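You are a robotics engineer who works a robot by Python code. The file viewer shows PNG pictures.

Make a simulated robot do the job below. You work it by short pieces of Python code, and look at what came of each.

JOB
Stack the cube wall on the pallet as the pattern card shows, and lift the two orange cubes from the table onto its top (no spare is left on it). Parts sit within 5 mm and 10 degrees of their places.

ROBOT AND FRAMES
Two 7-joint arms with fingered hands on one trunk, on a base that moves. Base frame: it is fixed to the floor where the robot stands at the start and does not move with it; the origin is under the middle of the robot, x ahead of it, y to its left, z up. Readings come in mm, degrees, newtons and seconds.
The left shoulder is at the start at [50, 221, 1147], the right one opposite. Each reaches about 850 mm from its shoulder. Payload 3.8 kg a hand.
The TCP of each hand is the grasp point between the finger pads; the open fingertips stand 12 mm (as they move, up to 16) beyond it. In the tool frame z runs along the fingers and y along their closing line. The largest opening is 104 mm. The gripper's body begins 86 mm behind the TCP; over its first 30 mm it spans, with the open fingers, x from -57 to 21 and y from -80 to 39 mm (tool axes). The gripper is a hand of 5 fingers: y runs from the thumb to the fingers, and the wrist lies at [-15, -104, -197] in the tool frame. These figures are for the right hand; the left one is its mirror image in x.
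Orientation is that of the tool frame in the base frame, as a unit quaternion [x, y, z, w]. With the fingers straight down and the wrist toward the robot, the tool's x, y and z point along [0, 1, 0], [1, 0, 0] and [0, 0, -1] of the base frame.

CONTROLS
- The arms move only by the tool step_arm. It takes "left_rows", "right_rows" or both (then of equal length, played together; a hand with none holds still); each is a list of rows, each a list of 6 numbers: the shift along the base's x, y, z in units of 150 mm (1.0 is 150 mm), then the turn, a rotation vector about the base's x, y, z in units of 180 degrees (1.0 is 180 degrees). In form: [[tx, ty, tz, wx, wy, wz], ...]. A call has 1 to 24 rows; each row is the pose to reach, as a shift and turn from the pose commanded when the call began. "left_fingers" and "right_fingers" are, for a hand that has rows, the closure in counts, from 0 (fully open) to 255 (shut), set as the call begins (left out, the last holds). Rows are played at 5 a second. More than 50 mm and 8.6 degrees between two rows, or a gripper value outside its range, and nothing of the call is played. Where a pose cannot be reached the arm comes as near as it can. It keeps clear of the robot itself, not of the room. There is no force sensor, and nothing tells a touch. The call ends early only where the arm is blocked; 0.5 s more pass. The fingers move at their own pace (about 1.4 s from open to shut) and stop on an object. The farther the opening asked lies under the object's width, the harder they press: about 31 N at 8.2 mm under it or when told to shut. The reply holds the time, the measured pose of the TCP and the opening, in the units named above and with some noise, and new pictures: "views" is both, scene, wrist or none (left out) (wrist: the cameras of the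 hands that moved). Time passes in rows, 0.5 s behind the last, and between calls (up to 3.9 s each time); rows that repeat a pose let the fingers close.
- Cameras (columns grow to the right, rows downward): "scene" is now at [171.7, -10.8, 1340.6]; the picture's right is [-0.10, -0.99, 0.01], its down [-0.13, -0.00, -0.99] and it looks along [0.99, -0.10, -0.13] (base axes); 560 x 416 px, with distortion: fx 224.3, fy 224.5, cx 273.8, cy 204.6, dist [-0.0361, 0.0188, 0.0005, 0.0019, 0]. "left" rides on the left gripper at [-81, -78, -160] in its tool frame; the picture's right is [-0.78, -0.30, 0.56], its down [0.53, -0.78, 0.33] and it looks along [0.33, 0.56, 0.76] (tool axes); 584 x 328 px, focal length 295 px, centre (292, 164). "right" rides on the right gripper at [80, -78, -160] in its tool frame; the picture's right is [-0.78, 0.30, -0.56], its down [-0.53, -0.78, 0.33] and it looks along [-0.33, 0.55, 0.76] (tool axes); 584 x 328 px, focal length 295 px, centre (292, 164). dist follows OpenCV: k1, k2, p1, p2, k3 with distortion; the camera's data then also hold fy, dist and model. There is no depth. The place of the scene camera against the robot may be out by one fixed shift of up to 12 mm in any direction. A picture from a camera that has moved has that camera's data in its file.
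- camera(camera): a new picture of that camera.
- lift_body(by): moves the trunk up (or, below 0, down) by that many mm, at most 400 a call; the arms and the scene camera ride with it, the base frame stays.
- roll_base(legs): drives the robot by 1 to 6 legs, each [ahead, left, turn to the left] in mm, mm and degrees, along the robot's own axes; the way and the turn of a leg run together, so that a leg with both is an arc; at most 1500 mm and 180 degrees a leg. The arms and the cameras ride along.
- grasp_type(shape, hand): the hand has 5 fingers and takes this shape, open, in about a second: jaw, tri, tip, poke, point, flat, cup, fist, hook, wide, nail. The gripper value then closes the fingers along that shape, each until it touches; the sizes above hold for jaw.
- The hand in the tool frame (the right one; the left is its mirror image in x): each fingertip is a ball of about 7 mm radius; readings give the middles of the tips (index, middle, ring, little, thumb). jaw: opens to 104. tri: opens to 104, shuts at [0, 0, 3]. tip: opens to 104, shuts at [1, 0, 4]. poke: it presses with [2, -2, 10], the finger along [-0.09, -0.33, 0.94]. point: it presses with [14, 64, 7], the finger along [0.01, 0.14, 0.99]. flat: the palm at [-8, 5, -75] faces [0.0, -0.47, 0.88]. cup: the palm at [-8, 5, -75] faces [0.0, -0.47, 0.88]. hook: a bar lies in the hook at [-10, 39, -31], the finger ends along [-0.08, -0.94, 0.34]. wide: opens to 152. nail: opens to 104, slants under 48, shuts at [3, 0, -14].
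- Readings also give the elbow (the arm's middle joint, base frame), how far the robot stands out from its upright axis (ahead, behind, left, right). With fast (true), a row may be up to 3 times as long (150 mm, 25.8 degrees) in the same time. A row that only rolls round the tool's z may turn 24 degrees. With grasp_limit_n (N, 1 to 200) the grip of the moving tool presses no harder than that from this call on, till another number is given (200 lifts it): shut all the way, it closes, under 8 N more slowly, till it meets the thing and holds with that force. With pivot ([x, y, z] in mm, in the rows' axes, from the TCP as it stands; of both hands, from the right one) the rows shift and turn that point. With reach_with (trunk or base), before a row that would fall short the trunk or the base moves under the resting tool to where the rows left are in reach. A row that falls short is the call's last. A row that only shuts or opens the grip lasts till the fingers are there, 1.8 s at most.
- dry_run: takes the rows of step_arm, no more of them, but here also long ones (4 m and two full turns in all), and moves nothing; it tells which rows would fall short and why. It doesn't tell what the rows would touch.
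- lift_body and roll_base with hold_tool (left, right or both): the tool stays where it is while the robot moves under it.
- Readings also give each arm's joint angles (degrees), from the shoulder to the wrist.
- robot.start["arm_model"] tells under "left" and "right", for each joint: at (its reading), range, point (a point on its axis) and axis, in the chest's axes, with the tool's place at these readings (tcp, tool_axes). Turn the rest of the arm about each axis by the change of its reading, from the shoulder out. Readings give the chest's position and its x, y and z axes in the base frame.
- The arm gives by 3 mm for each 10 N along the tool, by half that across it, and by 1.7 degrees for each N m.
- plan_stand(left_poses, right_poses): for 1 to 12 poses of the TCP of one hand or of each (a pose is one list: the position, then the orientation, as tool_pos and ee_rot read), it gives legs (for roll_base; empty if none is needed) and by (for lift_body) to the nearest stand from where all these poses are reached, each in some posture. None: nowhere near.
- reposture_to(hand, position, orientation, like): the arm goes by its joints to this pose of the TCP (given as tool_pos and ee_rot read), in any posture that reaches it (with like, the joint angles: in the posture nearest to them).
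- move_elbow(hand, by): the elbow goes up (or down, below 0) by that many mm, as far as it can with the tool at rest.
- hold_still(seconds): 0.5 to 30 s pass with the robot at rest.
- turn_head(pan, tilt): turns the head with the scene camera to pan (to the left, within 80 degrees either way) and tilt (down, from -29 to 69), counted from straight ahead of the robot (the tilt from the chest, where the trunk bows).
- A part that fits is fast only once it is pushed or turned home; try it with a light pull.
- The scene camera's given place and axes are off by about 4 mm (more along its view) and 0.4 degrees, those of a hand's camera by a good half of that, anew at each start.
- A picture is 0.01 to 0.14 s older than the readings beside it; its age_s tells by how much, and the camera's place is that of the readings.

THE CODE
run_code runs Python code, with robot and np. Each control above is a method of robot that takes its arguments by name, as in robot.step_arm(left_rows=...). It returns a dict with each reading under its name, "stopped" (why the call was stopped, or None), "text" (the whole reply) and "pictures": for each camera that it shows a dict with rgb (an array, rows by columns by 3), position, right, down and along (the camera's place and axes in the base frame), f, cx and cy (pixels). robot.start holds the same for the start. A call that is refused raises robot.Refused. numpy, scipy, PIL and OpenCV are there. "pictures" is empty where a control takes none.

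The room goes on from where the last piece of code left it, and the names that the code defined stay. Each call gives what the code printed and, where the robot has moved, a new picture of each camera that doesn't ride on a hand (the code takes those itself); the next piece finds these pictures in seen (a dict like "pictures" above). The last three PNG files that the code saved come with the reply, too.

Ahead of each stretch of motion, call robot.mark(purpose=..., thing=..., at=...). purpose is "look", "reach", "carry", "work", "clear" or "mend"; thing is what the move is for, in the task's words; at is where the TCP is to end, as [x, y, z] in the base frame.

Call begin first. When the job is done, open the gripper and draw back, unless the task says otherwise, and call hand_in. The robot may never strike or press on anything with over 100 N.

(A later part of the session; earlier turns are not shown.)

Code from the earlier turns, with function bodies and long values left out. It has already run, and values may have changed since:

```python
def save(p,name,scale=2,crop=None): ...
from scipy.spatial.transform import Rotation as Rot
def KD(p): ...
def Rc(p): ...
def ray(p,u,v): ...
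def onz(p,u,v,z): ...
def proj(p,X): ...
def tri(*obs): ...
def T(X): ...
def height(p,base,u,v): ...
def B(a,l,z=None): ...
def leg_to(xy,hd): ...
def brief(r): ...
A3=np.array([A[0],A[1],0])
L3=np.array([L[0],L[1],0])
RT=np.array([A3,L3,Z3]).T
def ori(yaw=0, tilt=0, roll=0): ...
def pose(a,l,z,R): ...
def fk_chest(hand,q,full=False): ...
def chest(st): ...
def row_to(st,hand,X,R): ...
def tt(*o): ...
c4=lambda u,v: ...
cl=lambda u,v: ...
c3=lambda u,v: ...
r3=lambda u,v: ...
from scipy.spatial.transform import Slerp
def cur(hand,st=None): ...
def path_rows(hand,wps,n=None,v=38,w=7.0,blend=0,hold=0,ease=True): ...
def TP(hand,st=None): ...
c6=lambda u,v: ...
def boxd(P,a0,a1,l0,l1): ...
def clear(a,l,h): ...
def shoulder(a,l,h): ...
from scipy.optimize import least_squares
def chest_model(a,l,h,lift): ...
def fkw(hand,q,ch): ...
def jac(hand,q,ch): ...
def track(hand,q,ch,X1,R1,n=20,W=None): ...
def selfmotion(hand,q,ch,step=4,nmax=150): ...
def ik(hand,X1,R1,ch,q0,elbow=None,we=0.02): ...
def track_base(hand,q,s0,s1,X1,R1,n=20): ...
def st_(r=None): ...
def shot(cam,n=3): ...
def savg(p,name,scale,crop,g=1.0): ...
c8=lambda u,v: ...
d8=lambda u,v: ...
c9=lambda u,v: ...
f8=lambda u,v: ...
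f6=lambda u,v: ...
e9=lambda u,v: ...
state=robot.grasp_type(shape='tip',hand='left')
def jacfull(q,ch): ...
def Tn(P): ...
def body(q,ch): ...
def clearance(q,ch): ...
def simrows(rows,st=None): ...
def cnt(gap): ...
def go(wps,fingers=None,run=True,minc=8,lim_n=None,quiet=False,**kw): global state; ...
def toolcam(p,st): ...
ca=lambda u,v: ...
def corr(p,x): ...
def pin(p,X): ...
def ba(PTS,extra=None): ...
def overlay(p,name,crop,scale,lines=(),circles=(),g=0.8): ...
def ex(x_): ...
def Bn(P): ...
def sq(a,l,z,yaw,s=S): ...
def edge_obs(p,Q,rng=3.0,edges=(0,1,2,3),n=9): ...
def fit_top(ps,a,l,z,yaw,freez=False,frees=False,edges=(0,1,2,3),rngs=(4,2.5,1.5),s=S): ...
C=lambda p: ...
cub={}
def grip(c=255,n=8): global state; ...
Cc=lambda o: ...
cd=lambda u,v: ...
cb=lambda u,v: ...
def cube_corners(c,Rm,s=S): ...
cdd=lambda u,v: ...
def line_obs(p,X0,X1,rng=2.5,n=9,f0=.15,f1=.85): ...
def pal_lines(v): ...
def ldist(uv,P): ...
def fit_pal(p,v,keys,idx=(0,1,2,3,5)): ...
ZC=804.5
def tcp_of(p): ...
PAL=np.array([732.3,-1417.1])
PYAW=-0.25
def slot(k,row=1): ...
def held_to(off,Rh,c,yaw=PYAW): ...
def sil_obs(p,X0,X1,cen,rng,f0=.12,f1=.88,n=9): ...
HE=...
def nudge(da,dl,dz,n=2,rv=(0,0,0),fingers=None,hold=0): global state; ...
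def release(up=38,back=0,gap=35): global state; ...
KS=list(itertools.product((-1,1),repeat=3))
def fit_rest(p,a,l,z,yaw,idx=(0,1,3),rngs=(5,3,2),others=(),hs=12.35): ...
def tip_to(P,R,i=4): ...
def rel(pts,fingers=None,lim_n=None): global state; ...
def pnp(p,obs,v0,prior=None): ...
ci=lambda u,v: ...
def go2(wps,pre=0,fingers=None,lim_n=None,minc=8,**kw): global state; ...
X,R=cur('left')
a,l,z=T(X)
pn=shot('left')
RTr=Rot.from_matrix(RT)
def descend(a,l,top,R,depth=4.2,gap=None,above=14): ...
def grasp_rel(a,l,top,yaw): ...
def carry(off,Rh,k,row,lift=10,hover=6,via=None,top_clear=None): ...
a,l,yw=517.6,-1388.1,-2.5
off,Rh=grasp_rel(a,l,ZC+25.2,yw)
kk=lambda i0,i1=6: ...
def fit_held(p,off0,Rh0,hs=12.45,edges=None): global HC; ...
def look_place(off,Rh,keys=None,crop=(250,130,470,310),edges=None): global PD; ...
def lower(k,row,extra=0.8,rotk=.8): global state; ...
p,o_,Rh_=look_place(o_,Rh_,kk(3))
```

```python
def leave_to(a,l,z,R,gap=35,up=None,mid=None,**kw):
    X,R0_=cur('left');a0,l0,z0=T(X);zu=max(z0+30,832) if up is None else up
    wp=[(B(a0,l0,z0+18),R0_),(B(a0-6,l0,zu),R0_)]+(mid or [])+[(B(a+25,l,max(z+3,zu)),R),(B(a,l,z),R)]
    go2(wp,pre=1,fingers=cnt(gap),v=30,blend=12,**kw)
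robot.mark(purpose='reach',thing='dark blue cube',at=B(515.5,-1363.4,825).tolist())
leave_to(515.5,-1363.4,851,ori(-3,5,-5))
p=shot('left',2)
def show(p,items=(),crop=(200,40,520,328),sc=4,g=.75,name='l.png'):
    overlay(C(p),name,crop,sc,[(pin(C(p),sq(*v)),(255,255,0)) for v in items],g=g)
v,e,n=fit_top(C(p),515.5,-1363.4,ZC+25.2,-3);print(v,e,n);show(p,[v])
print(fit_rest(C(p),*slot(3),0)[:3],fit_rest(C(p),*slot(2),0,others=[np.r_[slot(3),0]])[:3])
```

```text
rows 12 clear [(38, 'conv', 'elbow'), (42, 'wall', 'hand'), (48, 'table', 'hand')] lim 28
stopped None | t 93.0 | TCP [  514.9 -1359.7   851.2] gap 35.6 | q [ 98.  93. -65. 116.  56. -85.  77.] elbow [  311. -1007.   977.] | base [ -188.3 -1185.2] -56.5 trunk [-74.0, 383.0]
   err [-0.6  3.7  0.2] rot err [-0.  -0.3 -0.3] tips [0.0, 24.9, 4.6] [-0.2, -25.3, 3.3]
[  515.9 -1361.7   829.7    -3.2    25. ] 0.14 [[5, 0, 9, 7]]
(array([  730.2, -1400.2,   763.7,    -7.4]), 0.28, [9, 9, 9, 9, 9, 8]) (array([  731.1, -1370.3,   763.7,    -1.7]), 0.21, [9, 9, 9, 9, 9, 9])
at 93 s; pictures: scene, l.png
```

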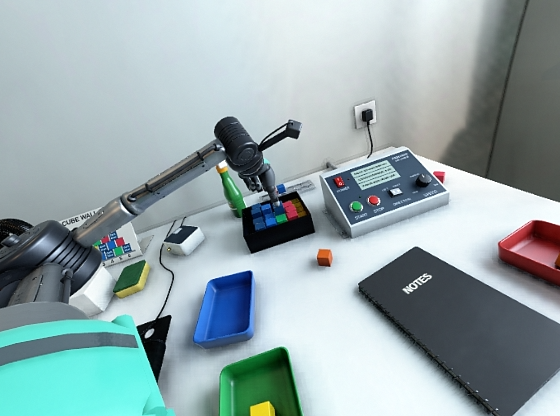

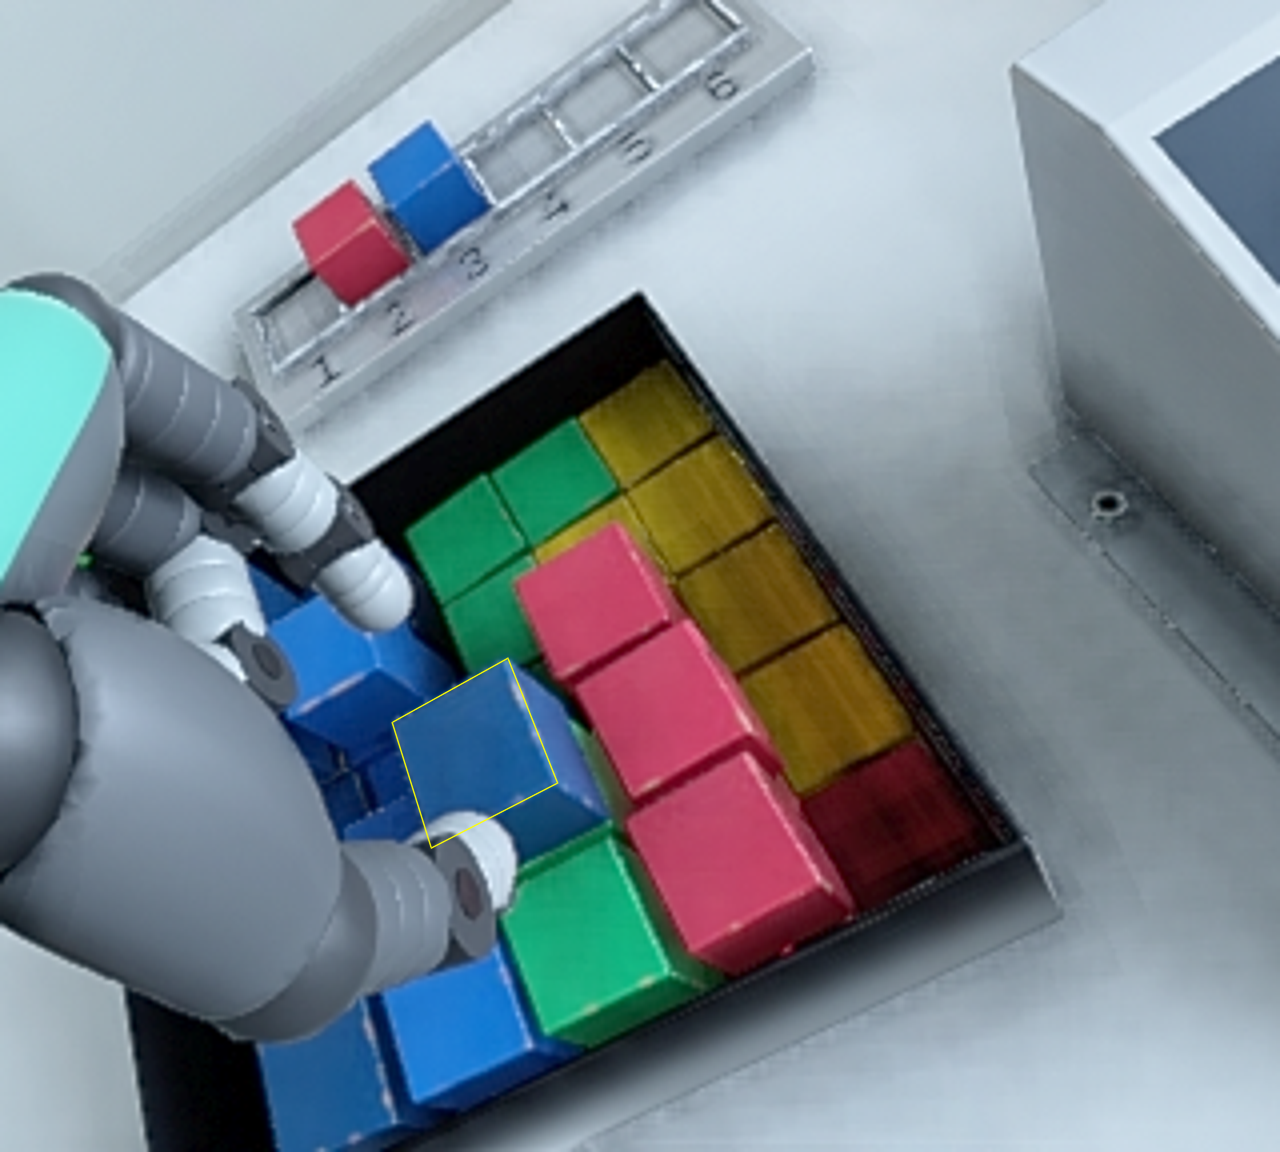

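```python
p=shot('left',4)
def wire(p,c,yaw=0,hs=12.5):
    Rm=RT@Rot.from_euler('z',yaw,degrees=True).as_matrix();uv=pin(p,B(*c)+np.array(KS)*hs@Rm.T)
    return [(uv[[i,j]],(255,255,0)) for i in range(8) for j in range(i) if np.sum(np.array(KS[i])!=np.array(KS[j]))==1 and not(KS[i]==(1,1,-1) or KS[j]==(1,1,-1))]
v,e,_=fit_pal(C(p),[PAL[0],PAL[1],753,PYAW,30,33.2],kk(4),idx=(0,1));d=np.r_[v[:2]-PAL,0];print(d)
overlay(C(p),'l.png',(255,55,345,135),14,wire(C(p),slot(2)+d)+wire(C(p),slot(3)+d),g=.8)
savg(p,'b.png',14,(255,55,345,135),.8)
```

```text
[-1.2  1.2  0. ]
at 93 s; pictures: l.png, b.png
```

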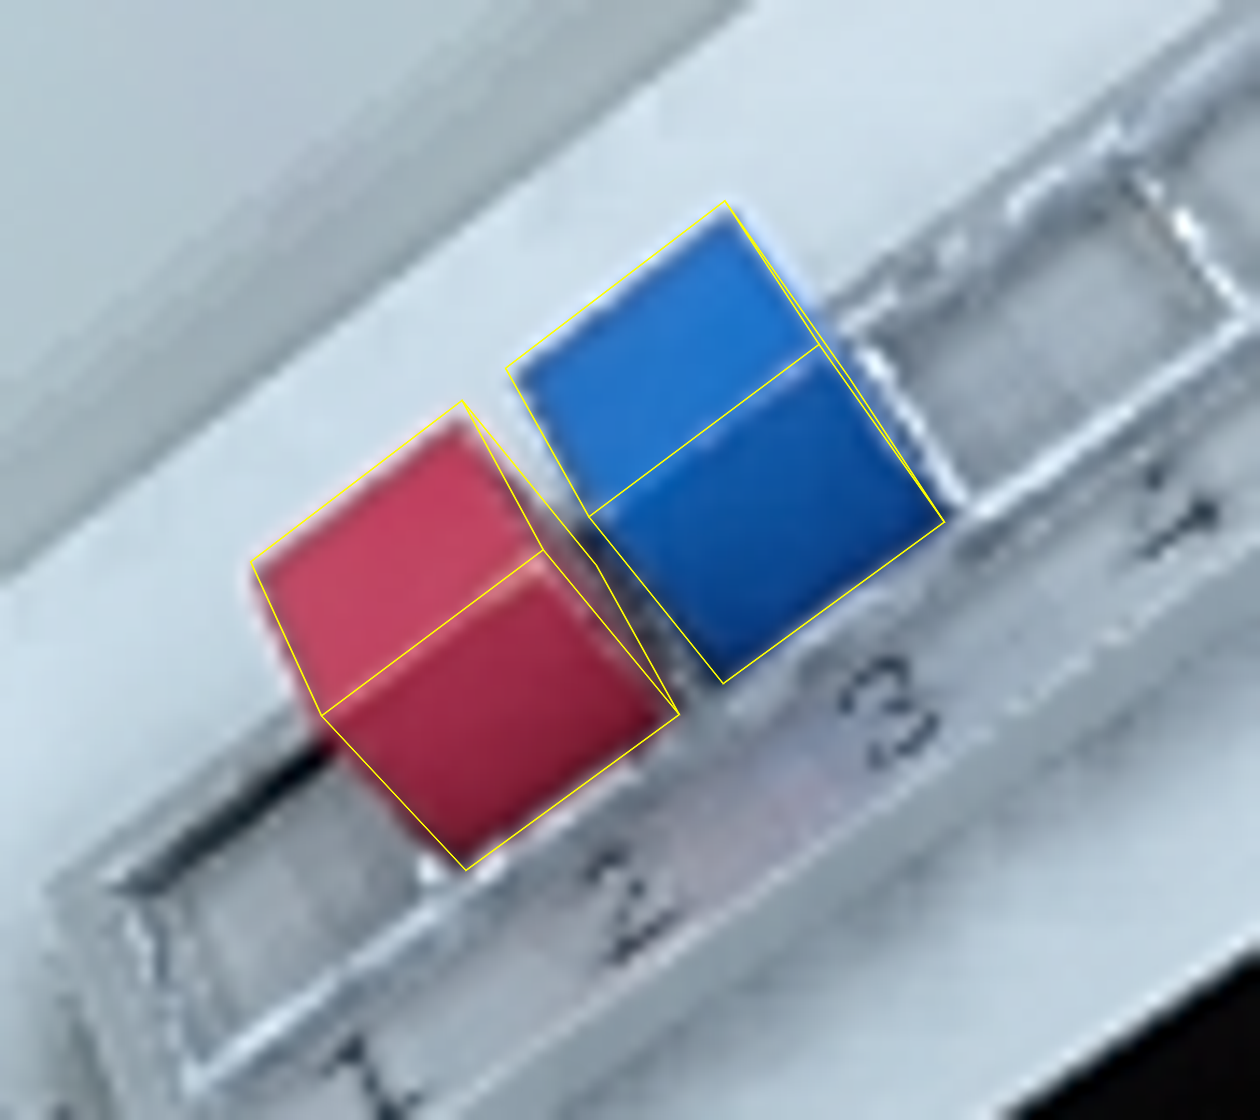

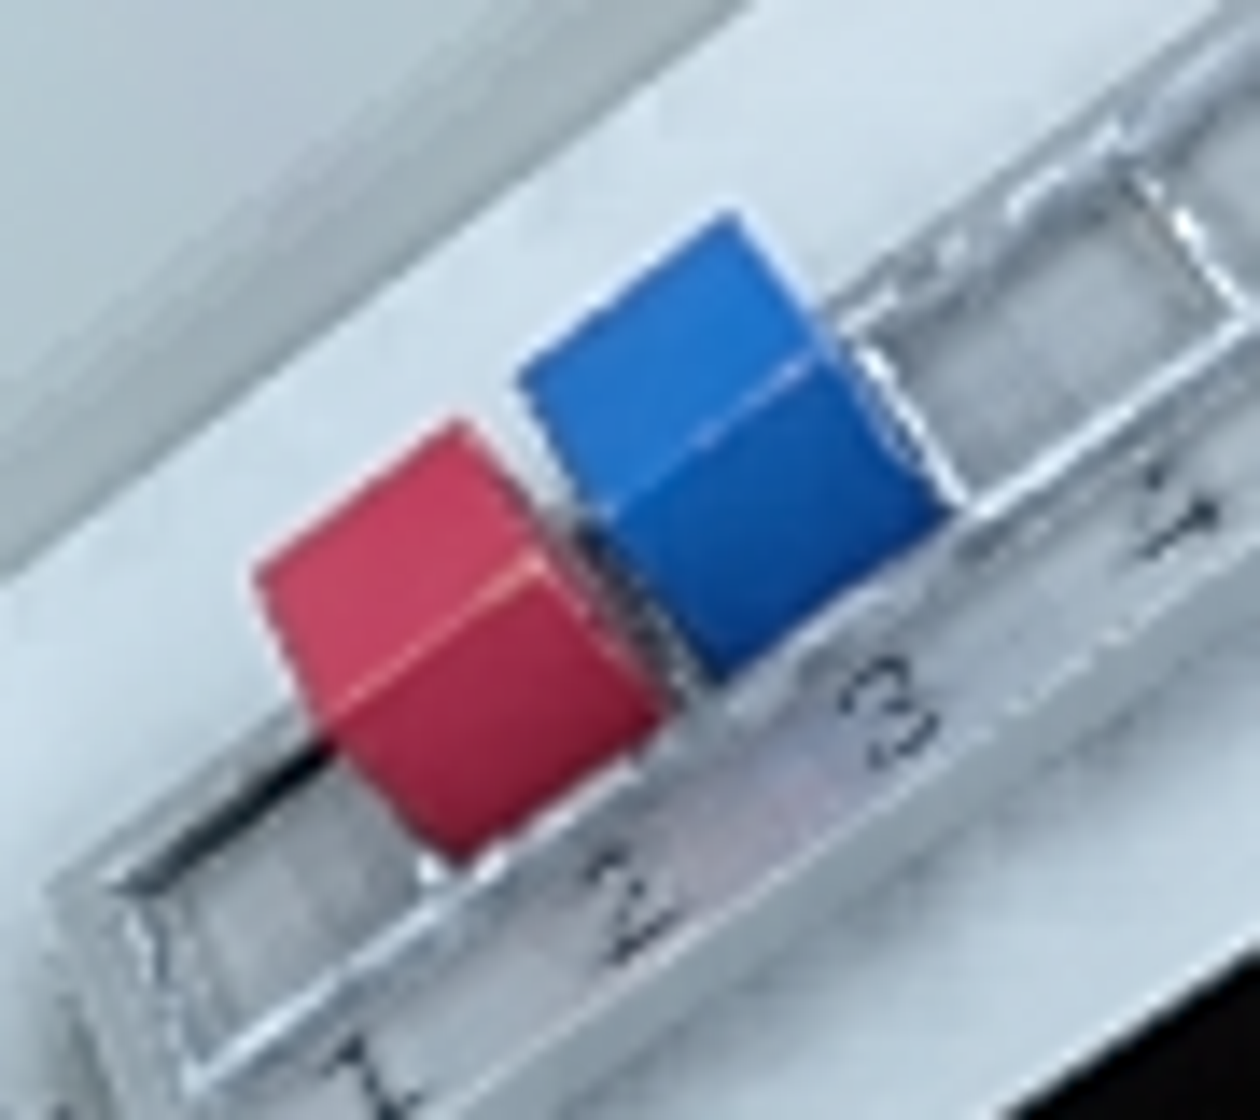

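```python
ZF=750.6
def pick_carry(a,l,top,yw,R,k,row,lift,keys,colour,gap=None,via=None,hover=8,depth=4.2):
    global off,Rh,p,o_,Rh_
    descend(a,l,top,R,gap=gap,depth=depth)
    off,Rh=grasp_rel(a,l,top,yw)
    robot.mark(purpose='carry',thing=colour+' cube to its place in the wall',at=B(*slot(k,row)).tolist())
    go2(carry(off,Rh,k,row,lift=lift,hover=hover,via=via),pre=2,fingers=255,lim_n=9,v=30,blend=14)
    p,o_,Rh_=look_place(off,Rh,keys)
pick_carry(515.8,-1362.5,ZC+25.2,-3,ori(-3,5,-5),4,1,14,kk(4),'dark blue')
```

```text
rows 4 clear [(37, 'box', 'hand'), (55, 'conv', 'elbow'), (94, 'micro', 'elbow')] lim 28
stopped None | t 94.1 | TCP [  516.4 -1364.9   827.1] gap 35.6 | q [ 96.  93. -67. 116.  54. -82.  79.] elbow [  311. -1012.   975.] | base [ -188.3 -1185.2] -56.5 trunk [-74.0, 383.0]
   err [ 0.6 -2.4  1.6] rot err [ 0.1  0.2 -0.1] tips [0.0, 24.9, 4.6] [-0.2, -25.3, 3.3]
rows 13 clear [(35, 'conv', 'elbow'), (37, 'box', 'hand'), (44, 'wall', 'hand')] lim 28
stopped None | t 97.7 | TCP [  730.7 -1435.6   779.9] gap 21.4 | q [102.  53. -67.  40.  48. -62.  49.] elbow [  347. -1201.   944.] | base [ -188.3 -1185.2] -56.5 trunk [-74.0, 383.0]
   err [-0.7 -1.1 -1. ] rot err [-0.   0.2  0.1] tips [0.3, 17.1, 3.9] [-0.3, -18.9, 3.0]
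held off [ 4.3 -0.4  8.9] centre [  730.2 -1432.2   768.6] rot [-1.6 -0.6  1.2] res 0.13 [9, 9, 9, 9, 9]
pallet shift [-1.9  1.2] 0.18
at 98 s; pictures: scene, l.png
```

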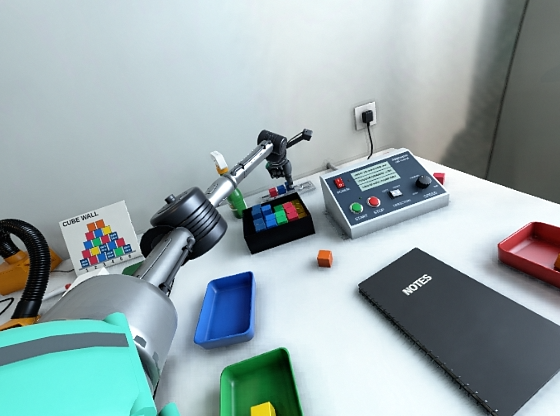

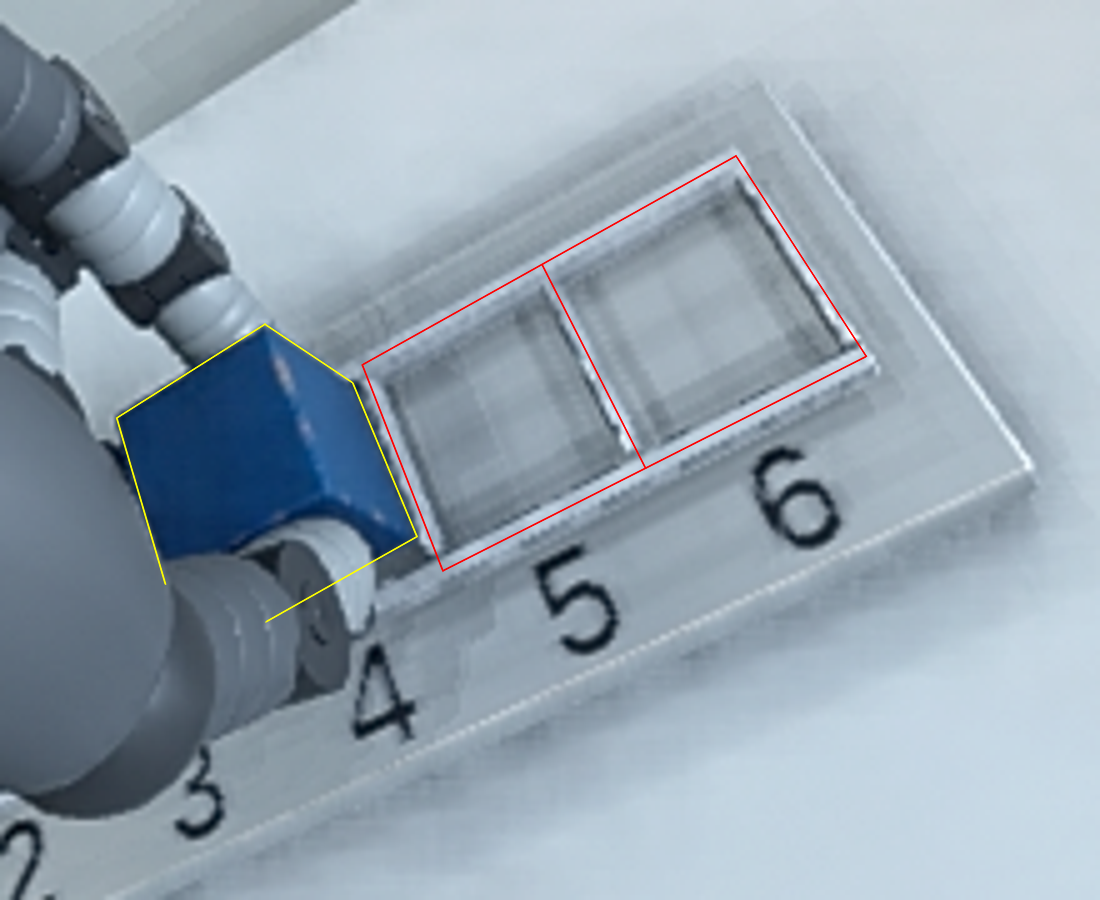

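```python
def look_place(off,Rh,keys=None,crop=(250,130,470,310),edges=None):
    global PD
    p=shot('left',2);o_,Rh_,ln=fit_held(p,off,Rh,edges=edges);PD=np.zeros(3)
    print('cam TCP - reply',T(tcp_of(p)[0])-TP('left'))
    if keys:
        v,e,_=fit_pal(C(p),[PAL[0],PAL[1],753,PYAW,30,33.25],keys,idx=(0,1,2));PD=v[:3]-[*PAL,753];print('pallet shift',PD,e);ln=ln+[(pin(C(p),l_),(255,0,0)) for k_,l_ in pal_lines(v).items() if k_ in keys]
    overlay(C(p),'l.png',crop,5,ln,g=.8);return p,o_,Rh_
def lower(k,row,extra=0.8,rotk=.8,bias=(0,0,0)):
    c,rw=HC;t=slot(k,row)+PD+bias;d=t-c;rv=np.clip(np.array([0,0,PYAW])-rw,-5,5)*rotk
    print('correction',d,rv)
    global state
    rows=[]
    for fxy,fz in((1,.35),(1,.8),(1,1)):
        rows.append((RT@np.array([d[0]*fxy,d[1]*fxy,(d[2]-extra)*fz])/150).tolist()+(RT@rv/180).tolist())
    state=robot.step_arm(left_rows=rows,pivot=(B(*c)-cur('left')[0]).tolist());st_()
p,o_,Rh_=look_place(off,Rh,kk(4))
for i in range(3):
    q_=robot.camera(camera='left')['pictures']['left'];print(T(tcp_of(q_)[0]),q_['age_s'])
print(slot(4)+PD-HC[0])
```

```text
held off [ 4.3 -0.4  8.9] centre [  730.2 -1432.2   768.6] rot [-1.6 -0.6  1.2] res 0.11 [9, 9, 9, 9, 9]
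cam TCP - reply [-0.9 -0.1 -2.1]
pallet shift [-1.1  1.4 -1.6] 0.1
[  729.8 -1435.7   777.8] 0.046
[  729.8 -1435.7   777.8] 0.046
[  729.8 -1435.7   777.8] 0.046
[ 0.9  1.5 -7.1]
at 98 s; pictures: l.png
```

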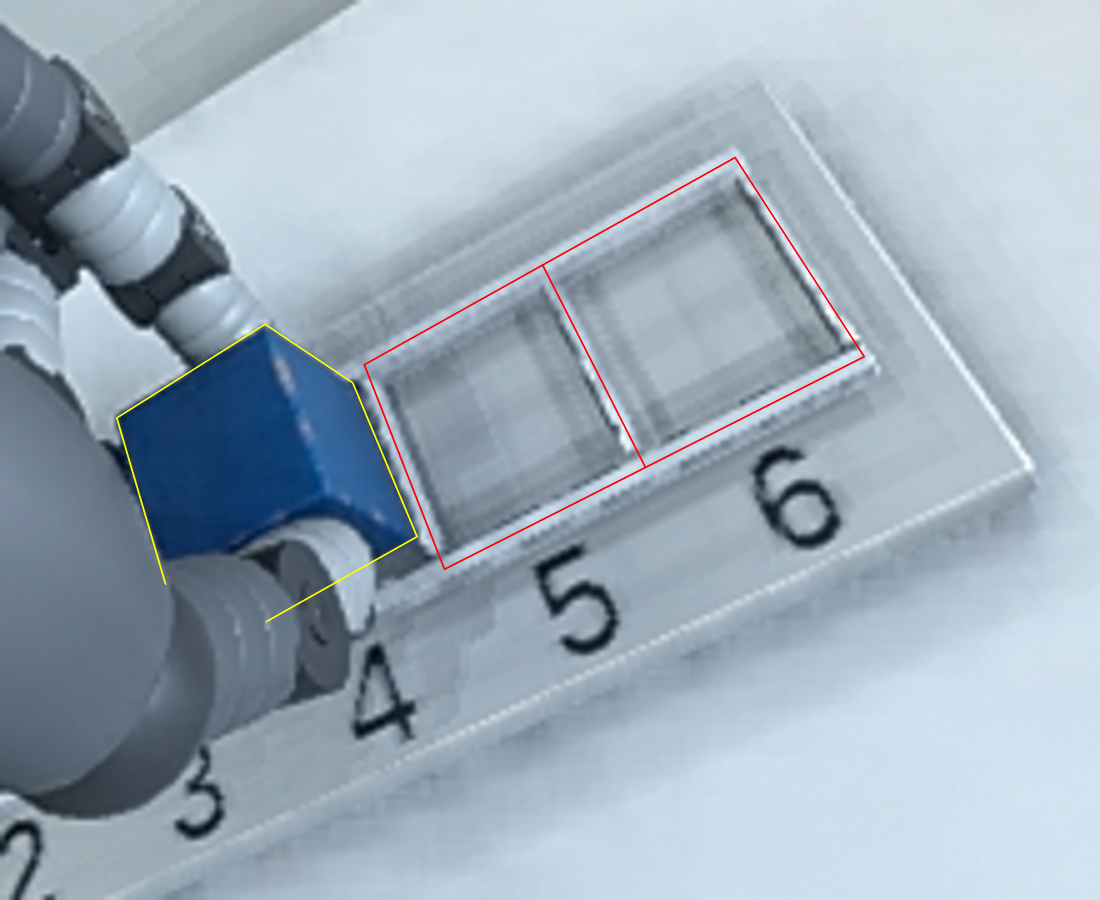

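```python
lower(4,1)
p,o_,Rh_=look_place(o_,Rh_,kk(4));print(HC[0]-slot(4)-PD)
```

```text
correction [ 0.9  1.5 -7.1] [ 1.3  0.4 -1.2]
stopped None | t 98.6 | TCP [  731.6 -1434.4   772.3] gap 21.8 | q [102.  52. -67.  38.  49. -61.  47.] elbow [  348. -1211.   945.] | base [ -188.3 -1185.2] -56.5 trunk [-74.0, 383.0]
held off [ 4.4 -0.6  9.6] centre [  732.1 -1429.9   763.5] rot [-3.3  4.2  0.4] res 0.22 [9, 9, 9, 6, 9]
cam TCP - reply [0.2 0.8 1.2]
pallet shift [-0.6  1.4  0.5] 0.13
[ 0.5  0.8 -0.1]
at 99 s; pictures: scene, l.png
```

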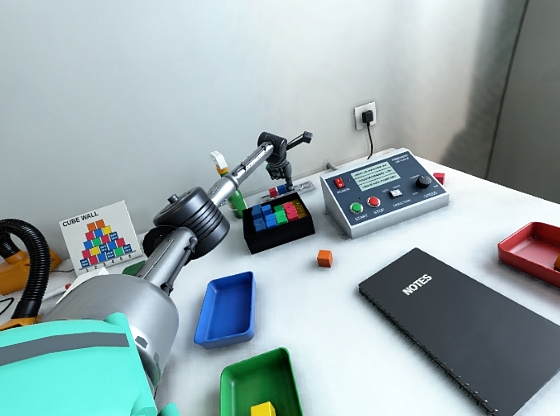

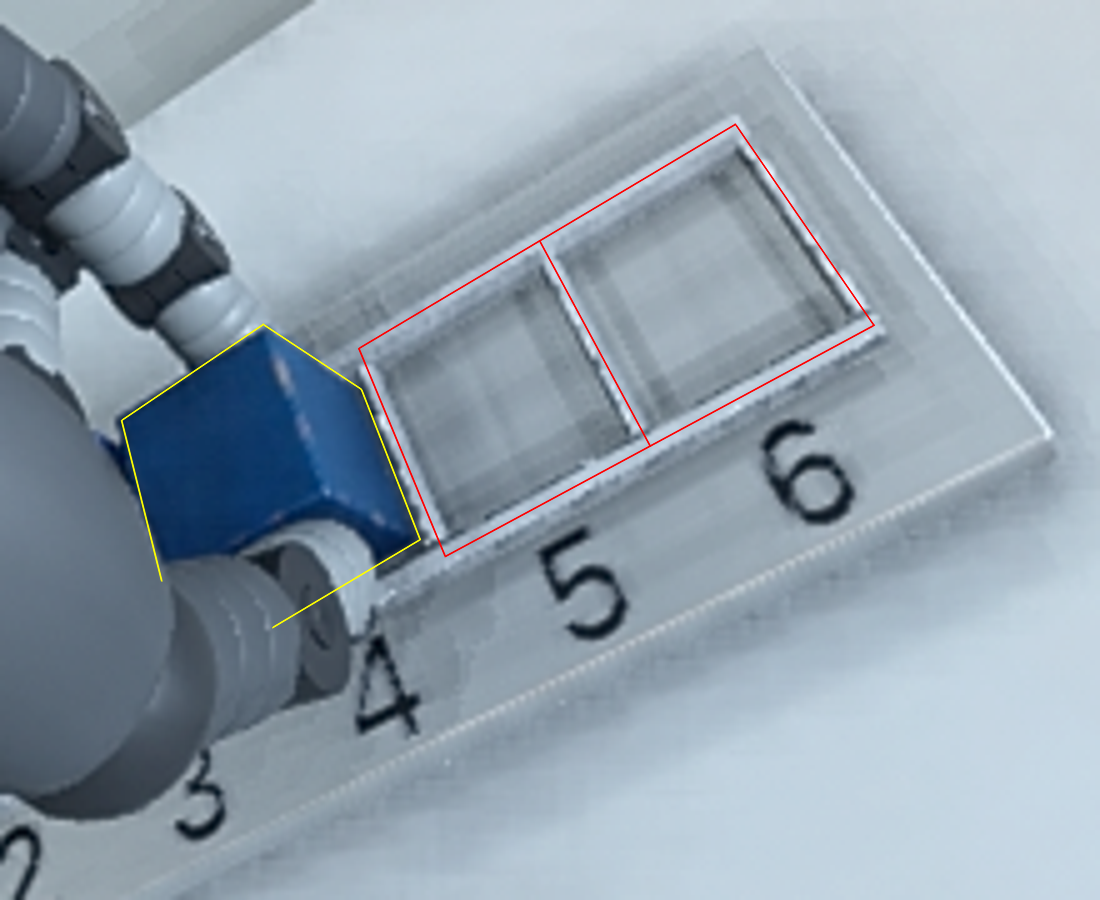

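```python
def leave_to(a,l,z,R,gap=35,up=None,mid=None,da=25,run=True,**kw):
    X,R0_=cur('left');a0,l0,z0=T(X);zu=max(z0+30,832) if up is None else up
    wp=[(B(a0,l0,z0+18),R0_),(B(a0-6,l0,zu),R0_)]+(mid or [])+[(B(a+da,l,max(z+3,zu)),R),(B(a,l,z),R)]
    if not run: print(simrows(path_rows('left',wp,v=30,blend=12)));return
    go2(wp,pre=1,fingers=cnt(gap),v=30,blend=12,hold=1,**kw)
R5=ori(-91,4,12)
for R_ in(R5,ori(-91,4,18)):
    leave_to(596,-1304.3,826,R_,da=0,mid=[(B(610,-1370,838),ori(-55,4,6))],run=False)
    q_,e_,_=ik('left',B(596,-1304.3,800),R_,chest(state),np.array([100,88,-73,74,120,-69,-52.]),np.array([325,-1030,970]));print(clearance(q_,chest(state))[:3])
robot.mark(purpose='reach',thing='rearmost dark blue cube in the box',at=B(596,-1304.3,800).tolist())
leave_to(596,-1304.3,826,R5,da=0,mid=[(B(610,-1370,838),ori(-55,4,6))],gap=34)
p=shot('left',2);print('cam TCP - reply',T(tcp_of(p)[0])-TP('left'))
vs=[]
for k in('N5','N4','B4','G2','R3'):
    v,e,n=fit_top(C(p),*cub[k][:4]);print(k,v,e,n,cub[k]);vs.append(v)
show(p,vs)
```

```text
([(32, 'bottle', 'hand'), (32, 'head', 'hand'), (38, 'conv', 'elbow')], array([ 94.,  96., -67.,  79., 118., -63., -60.]), 36)
[(11, 'box', 'hand'), (30, 'bottle', 'hand'), (39, 'head', 'hand')]
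([(36, 'bottle', 'hand'), (37, 'box', 'hand'), (38, 'conv', 'elbow')], array([ 94., 100., -69.,  86., 115., -56., -59.]), 36)
[(9, 'box', 'hand'), (34, 'bottle', 'hand'), (51, 'head', 'hand')]
rows 19 clear [(32, 'bottle', 'hand'), (32, 'head', 'hand'), (38, 'conv', 'elbow')] lim 36
stopped None | t 103.7 | TCP [  597.  -1304.9   824.4] gap 34.5 | q [ 92.  96. -65.  80. 118. -62. -60.] elbow [ 304. -997.  979.] | base [ -188.3 -1185.2] -56.5 trunk [-74.0, 383.0]
   err [ 1.  -0.6 -1.6] rot err [-0.  -0.1 -0.1] tips [-0.7, 24.1, 3.1] [0.4, -24.7, 2.9]
cam TCP - reply [1.3 0.7 1.3]
N5 [  596.3 -1304.8   804.5    -1.1    25. ] 0.1 [[9, 9, 5, 8]] [  594.6 -1304.3   804.5    -0.9    25. ]
N4 [  569.8 -1300.4   804.5    -0.5    25. ] 0.15 [[9, 9, 9, 9]] [  568.2 -1301.2   804.5     0.     25. ]
B4 [  572.5 -1330.1   804.5    -4.4    25. ] 0.24 [[3, 9, 9, 9]] [  571.2 -1330.2   804.5    -3.7    25. ]
G2 [  517.1 -1360.5   804.5    -0.2    25. ] 0.13 [[9, 9, 9, 9]] [  515.9 -1359.5   804.5     1.5    25. ]
R3 [  546.2 -1388.9   804.5    -1.7    25. ] 0.12 [[9, 9, 9, 9]] [  544.6 -1388.3   804.5    -0.8    25. ]
at 104 s; pictures: scene, l.png
```

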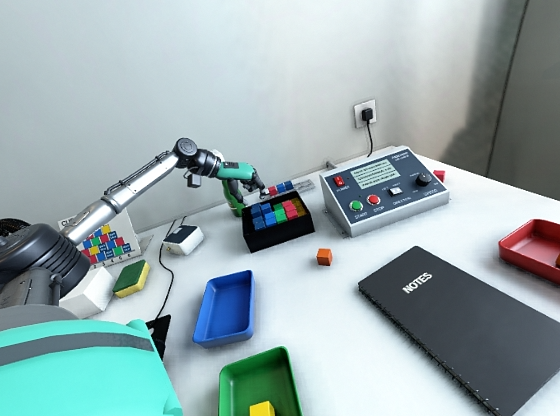

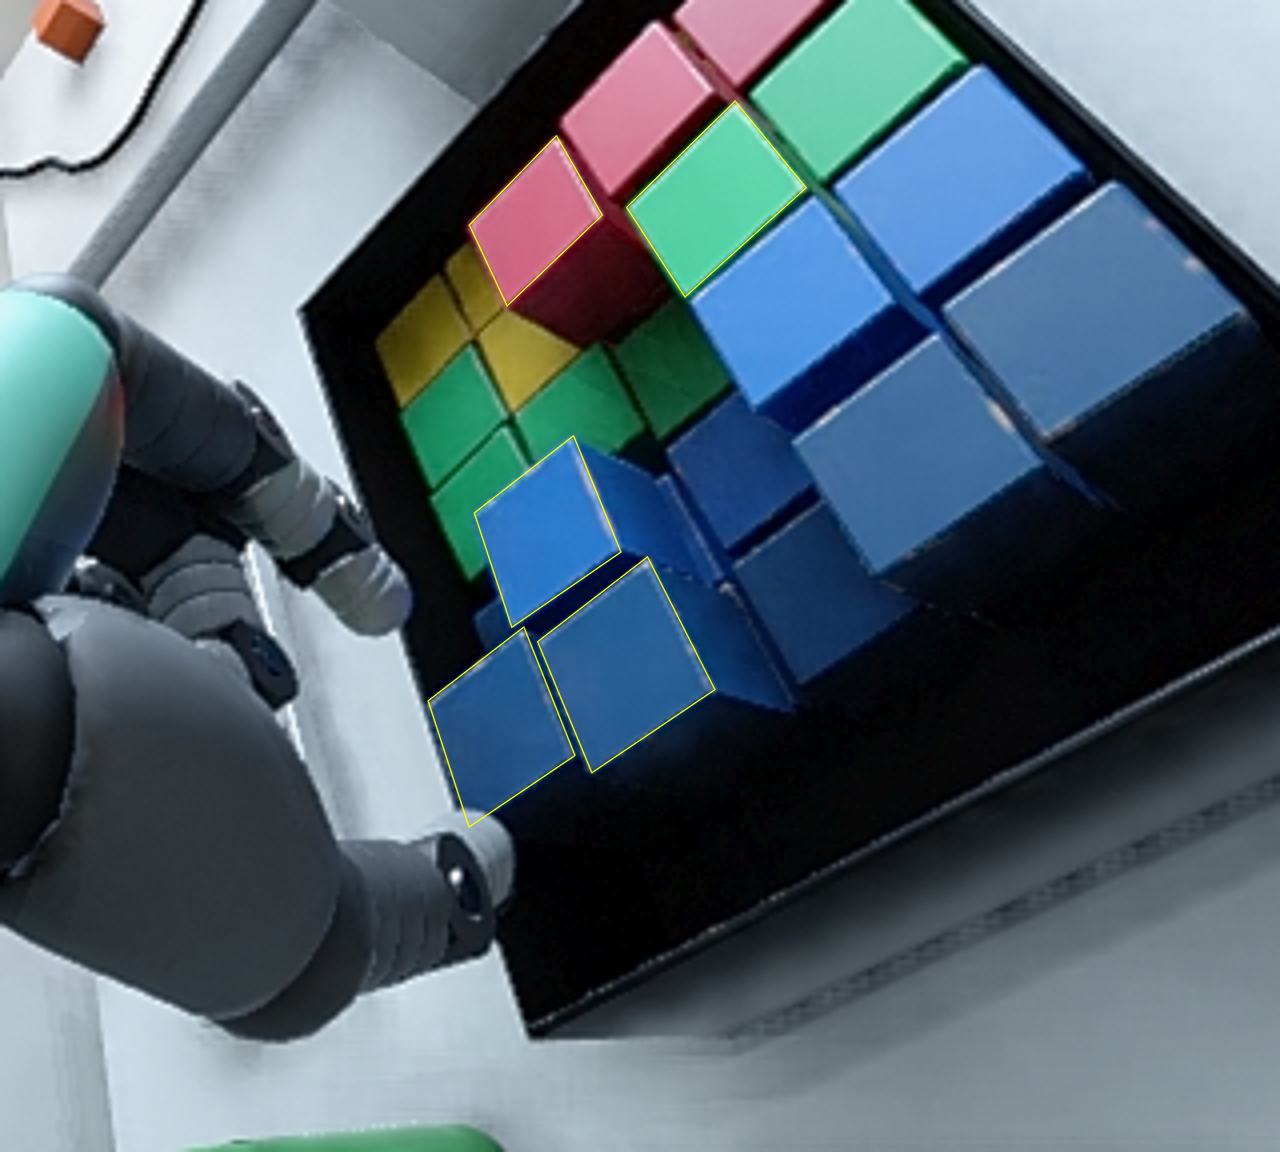

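```python
def camd(p): return T(tcp_of(p)[0])-TP('left')
def pick(p,a,l,top,R,depth=4.2,gap=None,da=0,dl=0):
    """a,l as measured in picture p; one move down around the cube"""
    global off,Rh
    d=camd(p);a-=d[0];l-=d[1];top-=d[2]/2
    X0,R0_=cur('left');Xt=B(a+da,l+dl,top-depth);z=T(X0)[2]
    wp=[(B(a+da,l+dl,top+13),R)] if z>top+16 else []
    go2(wp+[(Xt,R)],fingers=None if gap is None else cnt(gap),v=11,blend=6)
    X,R1=cur('left');X=(X+Xt)/2
    off=R1.inv().apply(B(a,l,top-12.5)-X);ax=R1.apply([0,1,0]);hy=np.degrees(np.arctan2(ax@L3,ax@A3))
    Rh=R1.inv()*RTr*Rot.from_euler('z',hy,degrees=True);axh=Rh.apply([1,0,0]);off=off-axh*((off-[0,0,4])@axh)
def bring(k,row,lift,keys,colour,via=None,hover=8,edges=None):
    global p,o_,Rh_
    robot.mark(purpose='carry',thing=colour+' cube to its place in the wall',at=B(*slot(k,row)).tolist())
    go2(carry(off,Rh,k,row,lift=lift,hover=hover,via=via),pre=2,fingers=255,lim_n=9,v=30,blend=12,hold=1)
    p,o_,Rh_=look_place(off,Rh,keys,edges=edges);print('to go',slot(k,row)+PD-HC[0])
pick(p,596.3,-1304.8,804.7,R5,da=0.8)
p=shot('left',1);show(p,name='b.png',crop=(230,130,450,328))
bring(1,1,44,kk(4),'dark blue',via=[(B(625,-1335,846),ori(-50,4,12))])
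```

```text
rows 4 clear [(12, 'box', 'hand'), (31, 'bottle', 'hand'), (36, 'head', 'hand')] lim 44
stopped None | t 104.8 | TCP [  593.5 -1302.4   800.7] gap 34.5 | q [ 90.  98. -68.  81. 120. -58. -62.] elbow [ 299. -994.  982.] | base [ -188.3 -1185.2] -56.5 trunk [-74.0, 383.0]
   err [-2.3  3.1  0.8] rot err [-0.  -0.1 -0.1] tips [-0.7, 24.1, 3.1] [0.4, -24.7, 2.9]
rows 21 clear [(11, 'box', 'hand'), (22, 'bottle', 'hand'), (25, 'neck', 'hand')] lim 34
stopped None | t 110.2 | TCP [  734.6 -1345.5   779.8] gap 22.3 | q [100.  58. -66.  45.  40. -72.  41.] elbow [  353. -1177.   945.] | base [ -188.3 -1185.2] -56.5 trunk [-74.0, 383.0]
   err [ 2.2 -3.  -0. ] rot err [-0.2 -0.  -0. ] tips [-0.1, 15.4, 2.3] [-0.4, -17.9, 3.3]
held off [-6.2 -0.2  4.9] centre [  736.2 -1351.2   773.4] rot [  4.7 -13.4 -16.2] res 0.24 [9, 1, 0, 6, 9]
cam TCP - reply [ 1.3 -0.6 -0.4]
pallet shift [-0.2  0.3  0.5] 0.09
to go [-3.7  9.5 -9.9]
at 110 s; pictures: scene, b.png, l.png
```

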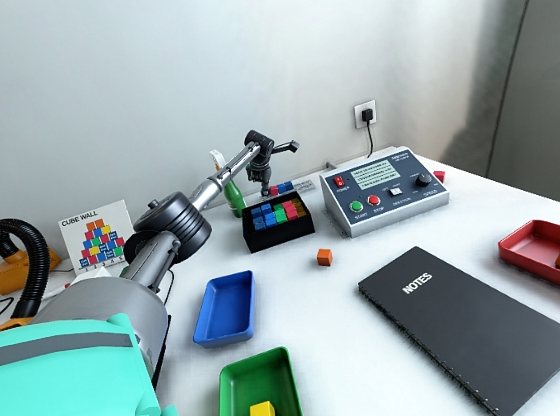

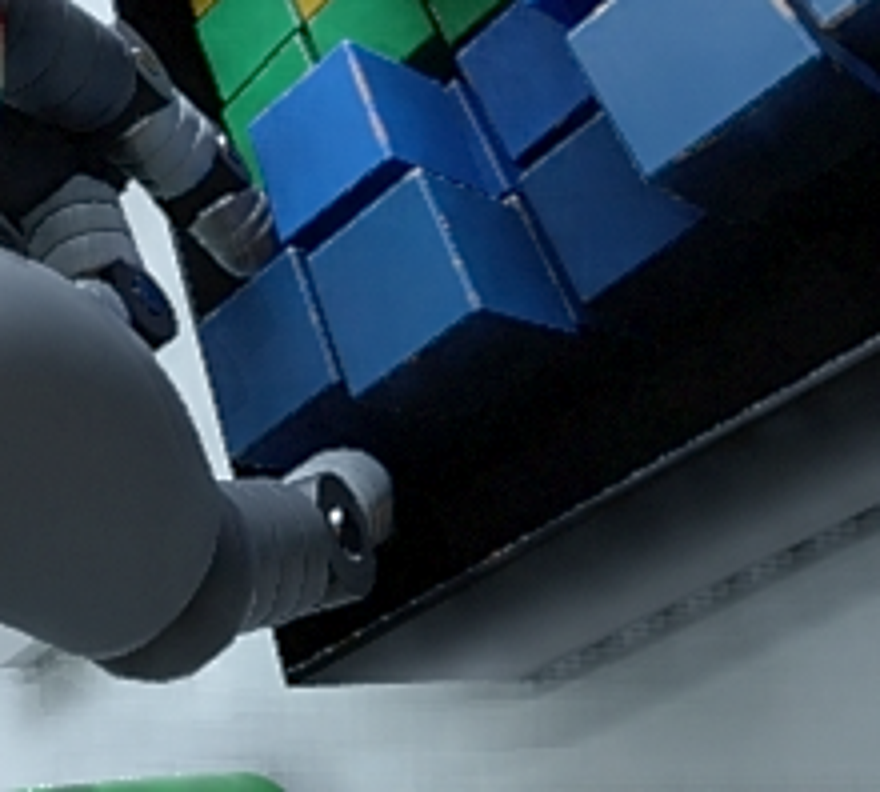

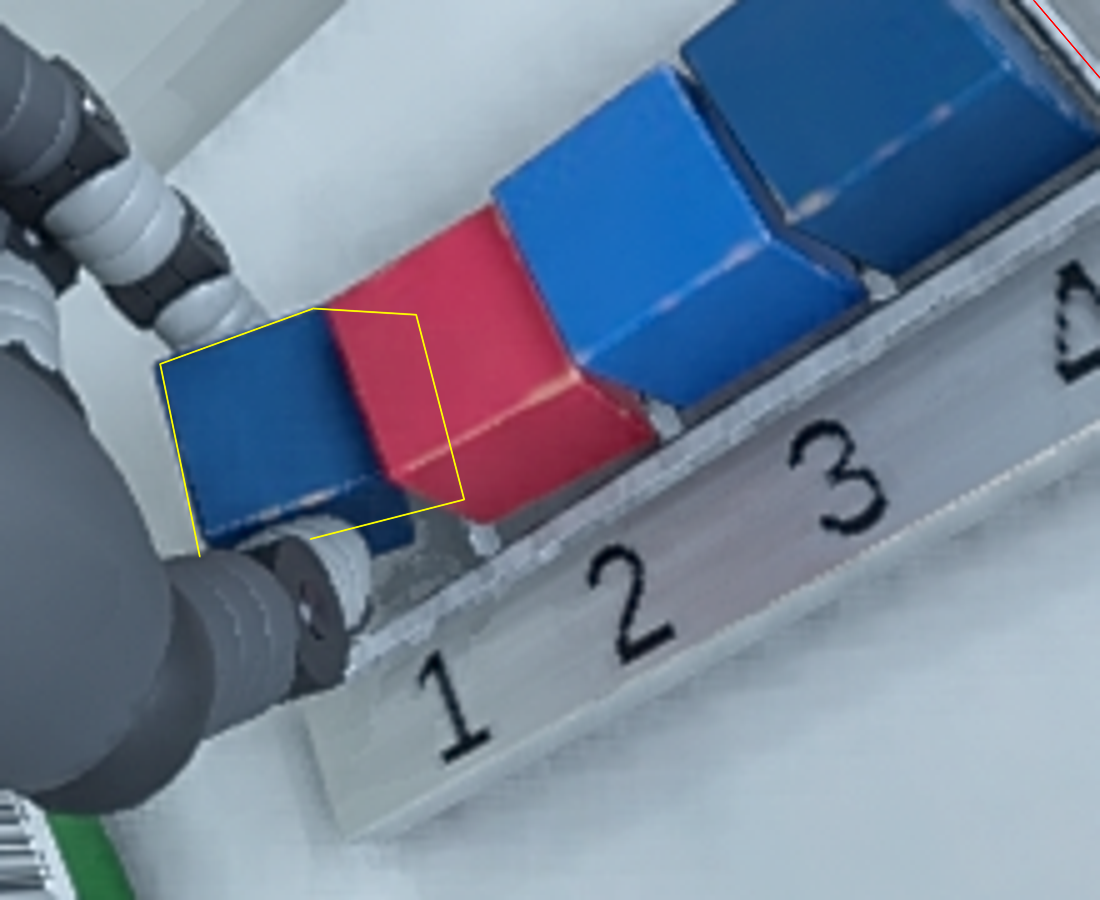

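```python
p=shot('left',4);savg(p,'l.png',11,(268,160,388,280),.6)
ps=shot('scene',4);save(ps,'a.png',20,(245,160,305,210))
print(state['left_fingertips'])
print(fit_top(C(p),*slot(2)[:2],ZF+25,0,edges=(0,2,3)),fit_top(C(p),*slot(3)[:2],ZF+25,0),fit_top(C(p),*slot(4)[:2],ZF+25,0))
```

```text
[[-0.1, 15.4, 2.3], [8.3, -1.9, -57.4], [24.6, -4.7, -64.7], [37.1, -4.9, -70.3], [-0.4, -17.9, 3.3]]
(array([  733.8, -1374.2,   775.6,    -1.6,    25. ]), 0.23, [[8, 0, 6, 9]]) (array([  732.9, -1403.3,   775.6,    -0.8,    25. ]), 0.37, [[9, 9, 9, 9]]) (array([  732.2, -1432.3,   775.6,    -0.5,    25. ]), 0.08, [[2, 1, 9, 0]])
at 110 s; pictures: l.png, a.png
```

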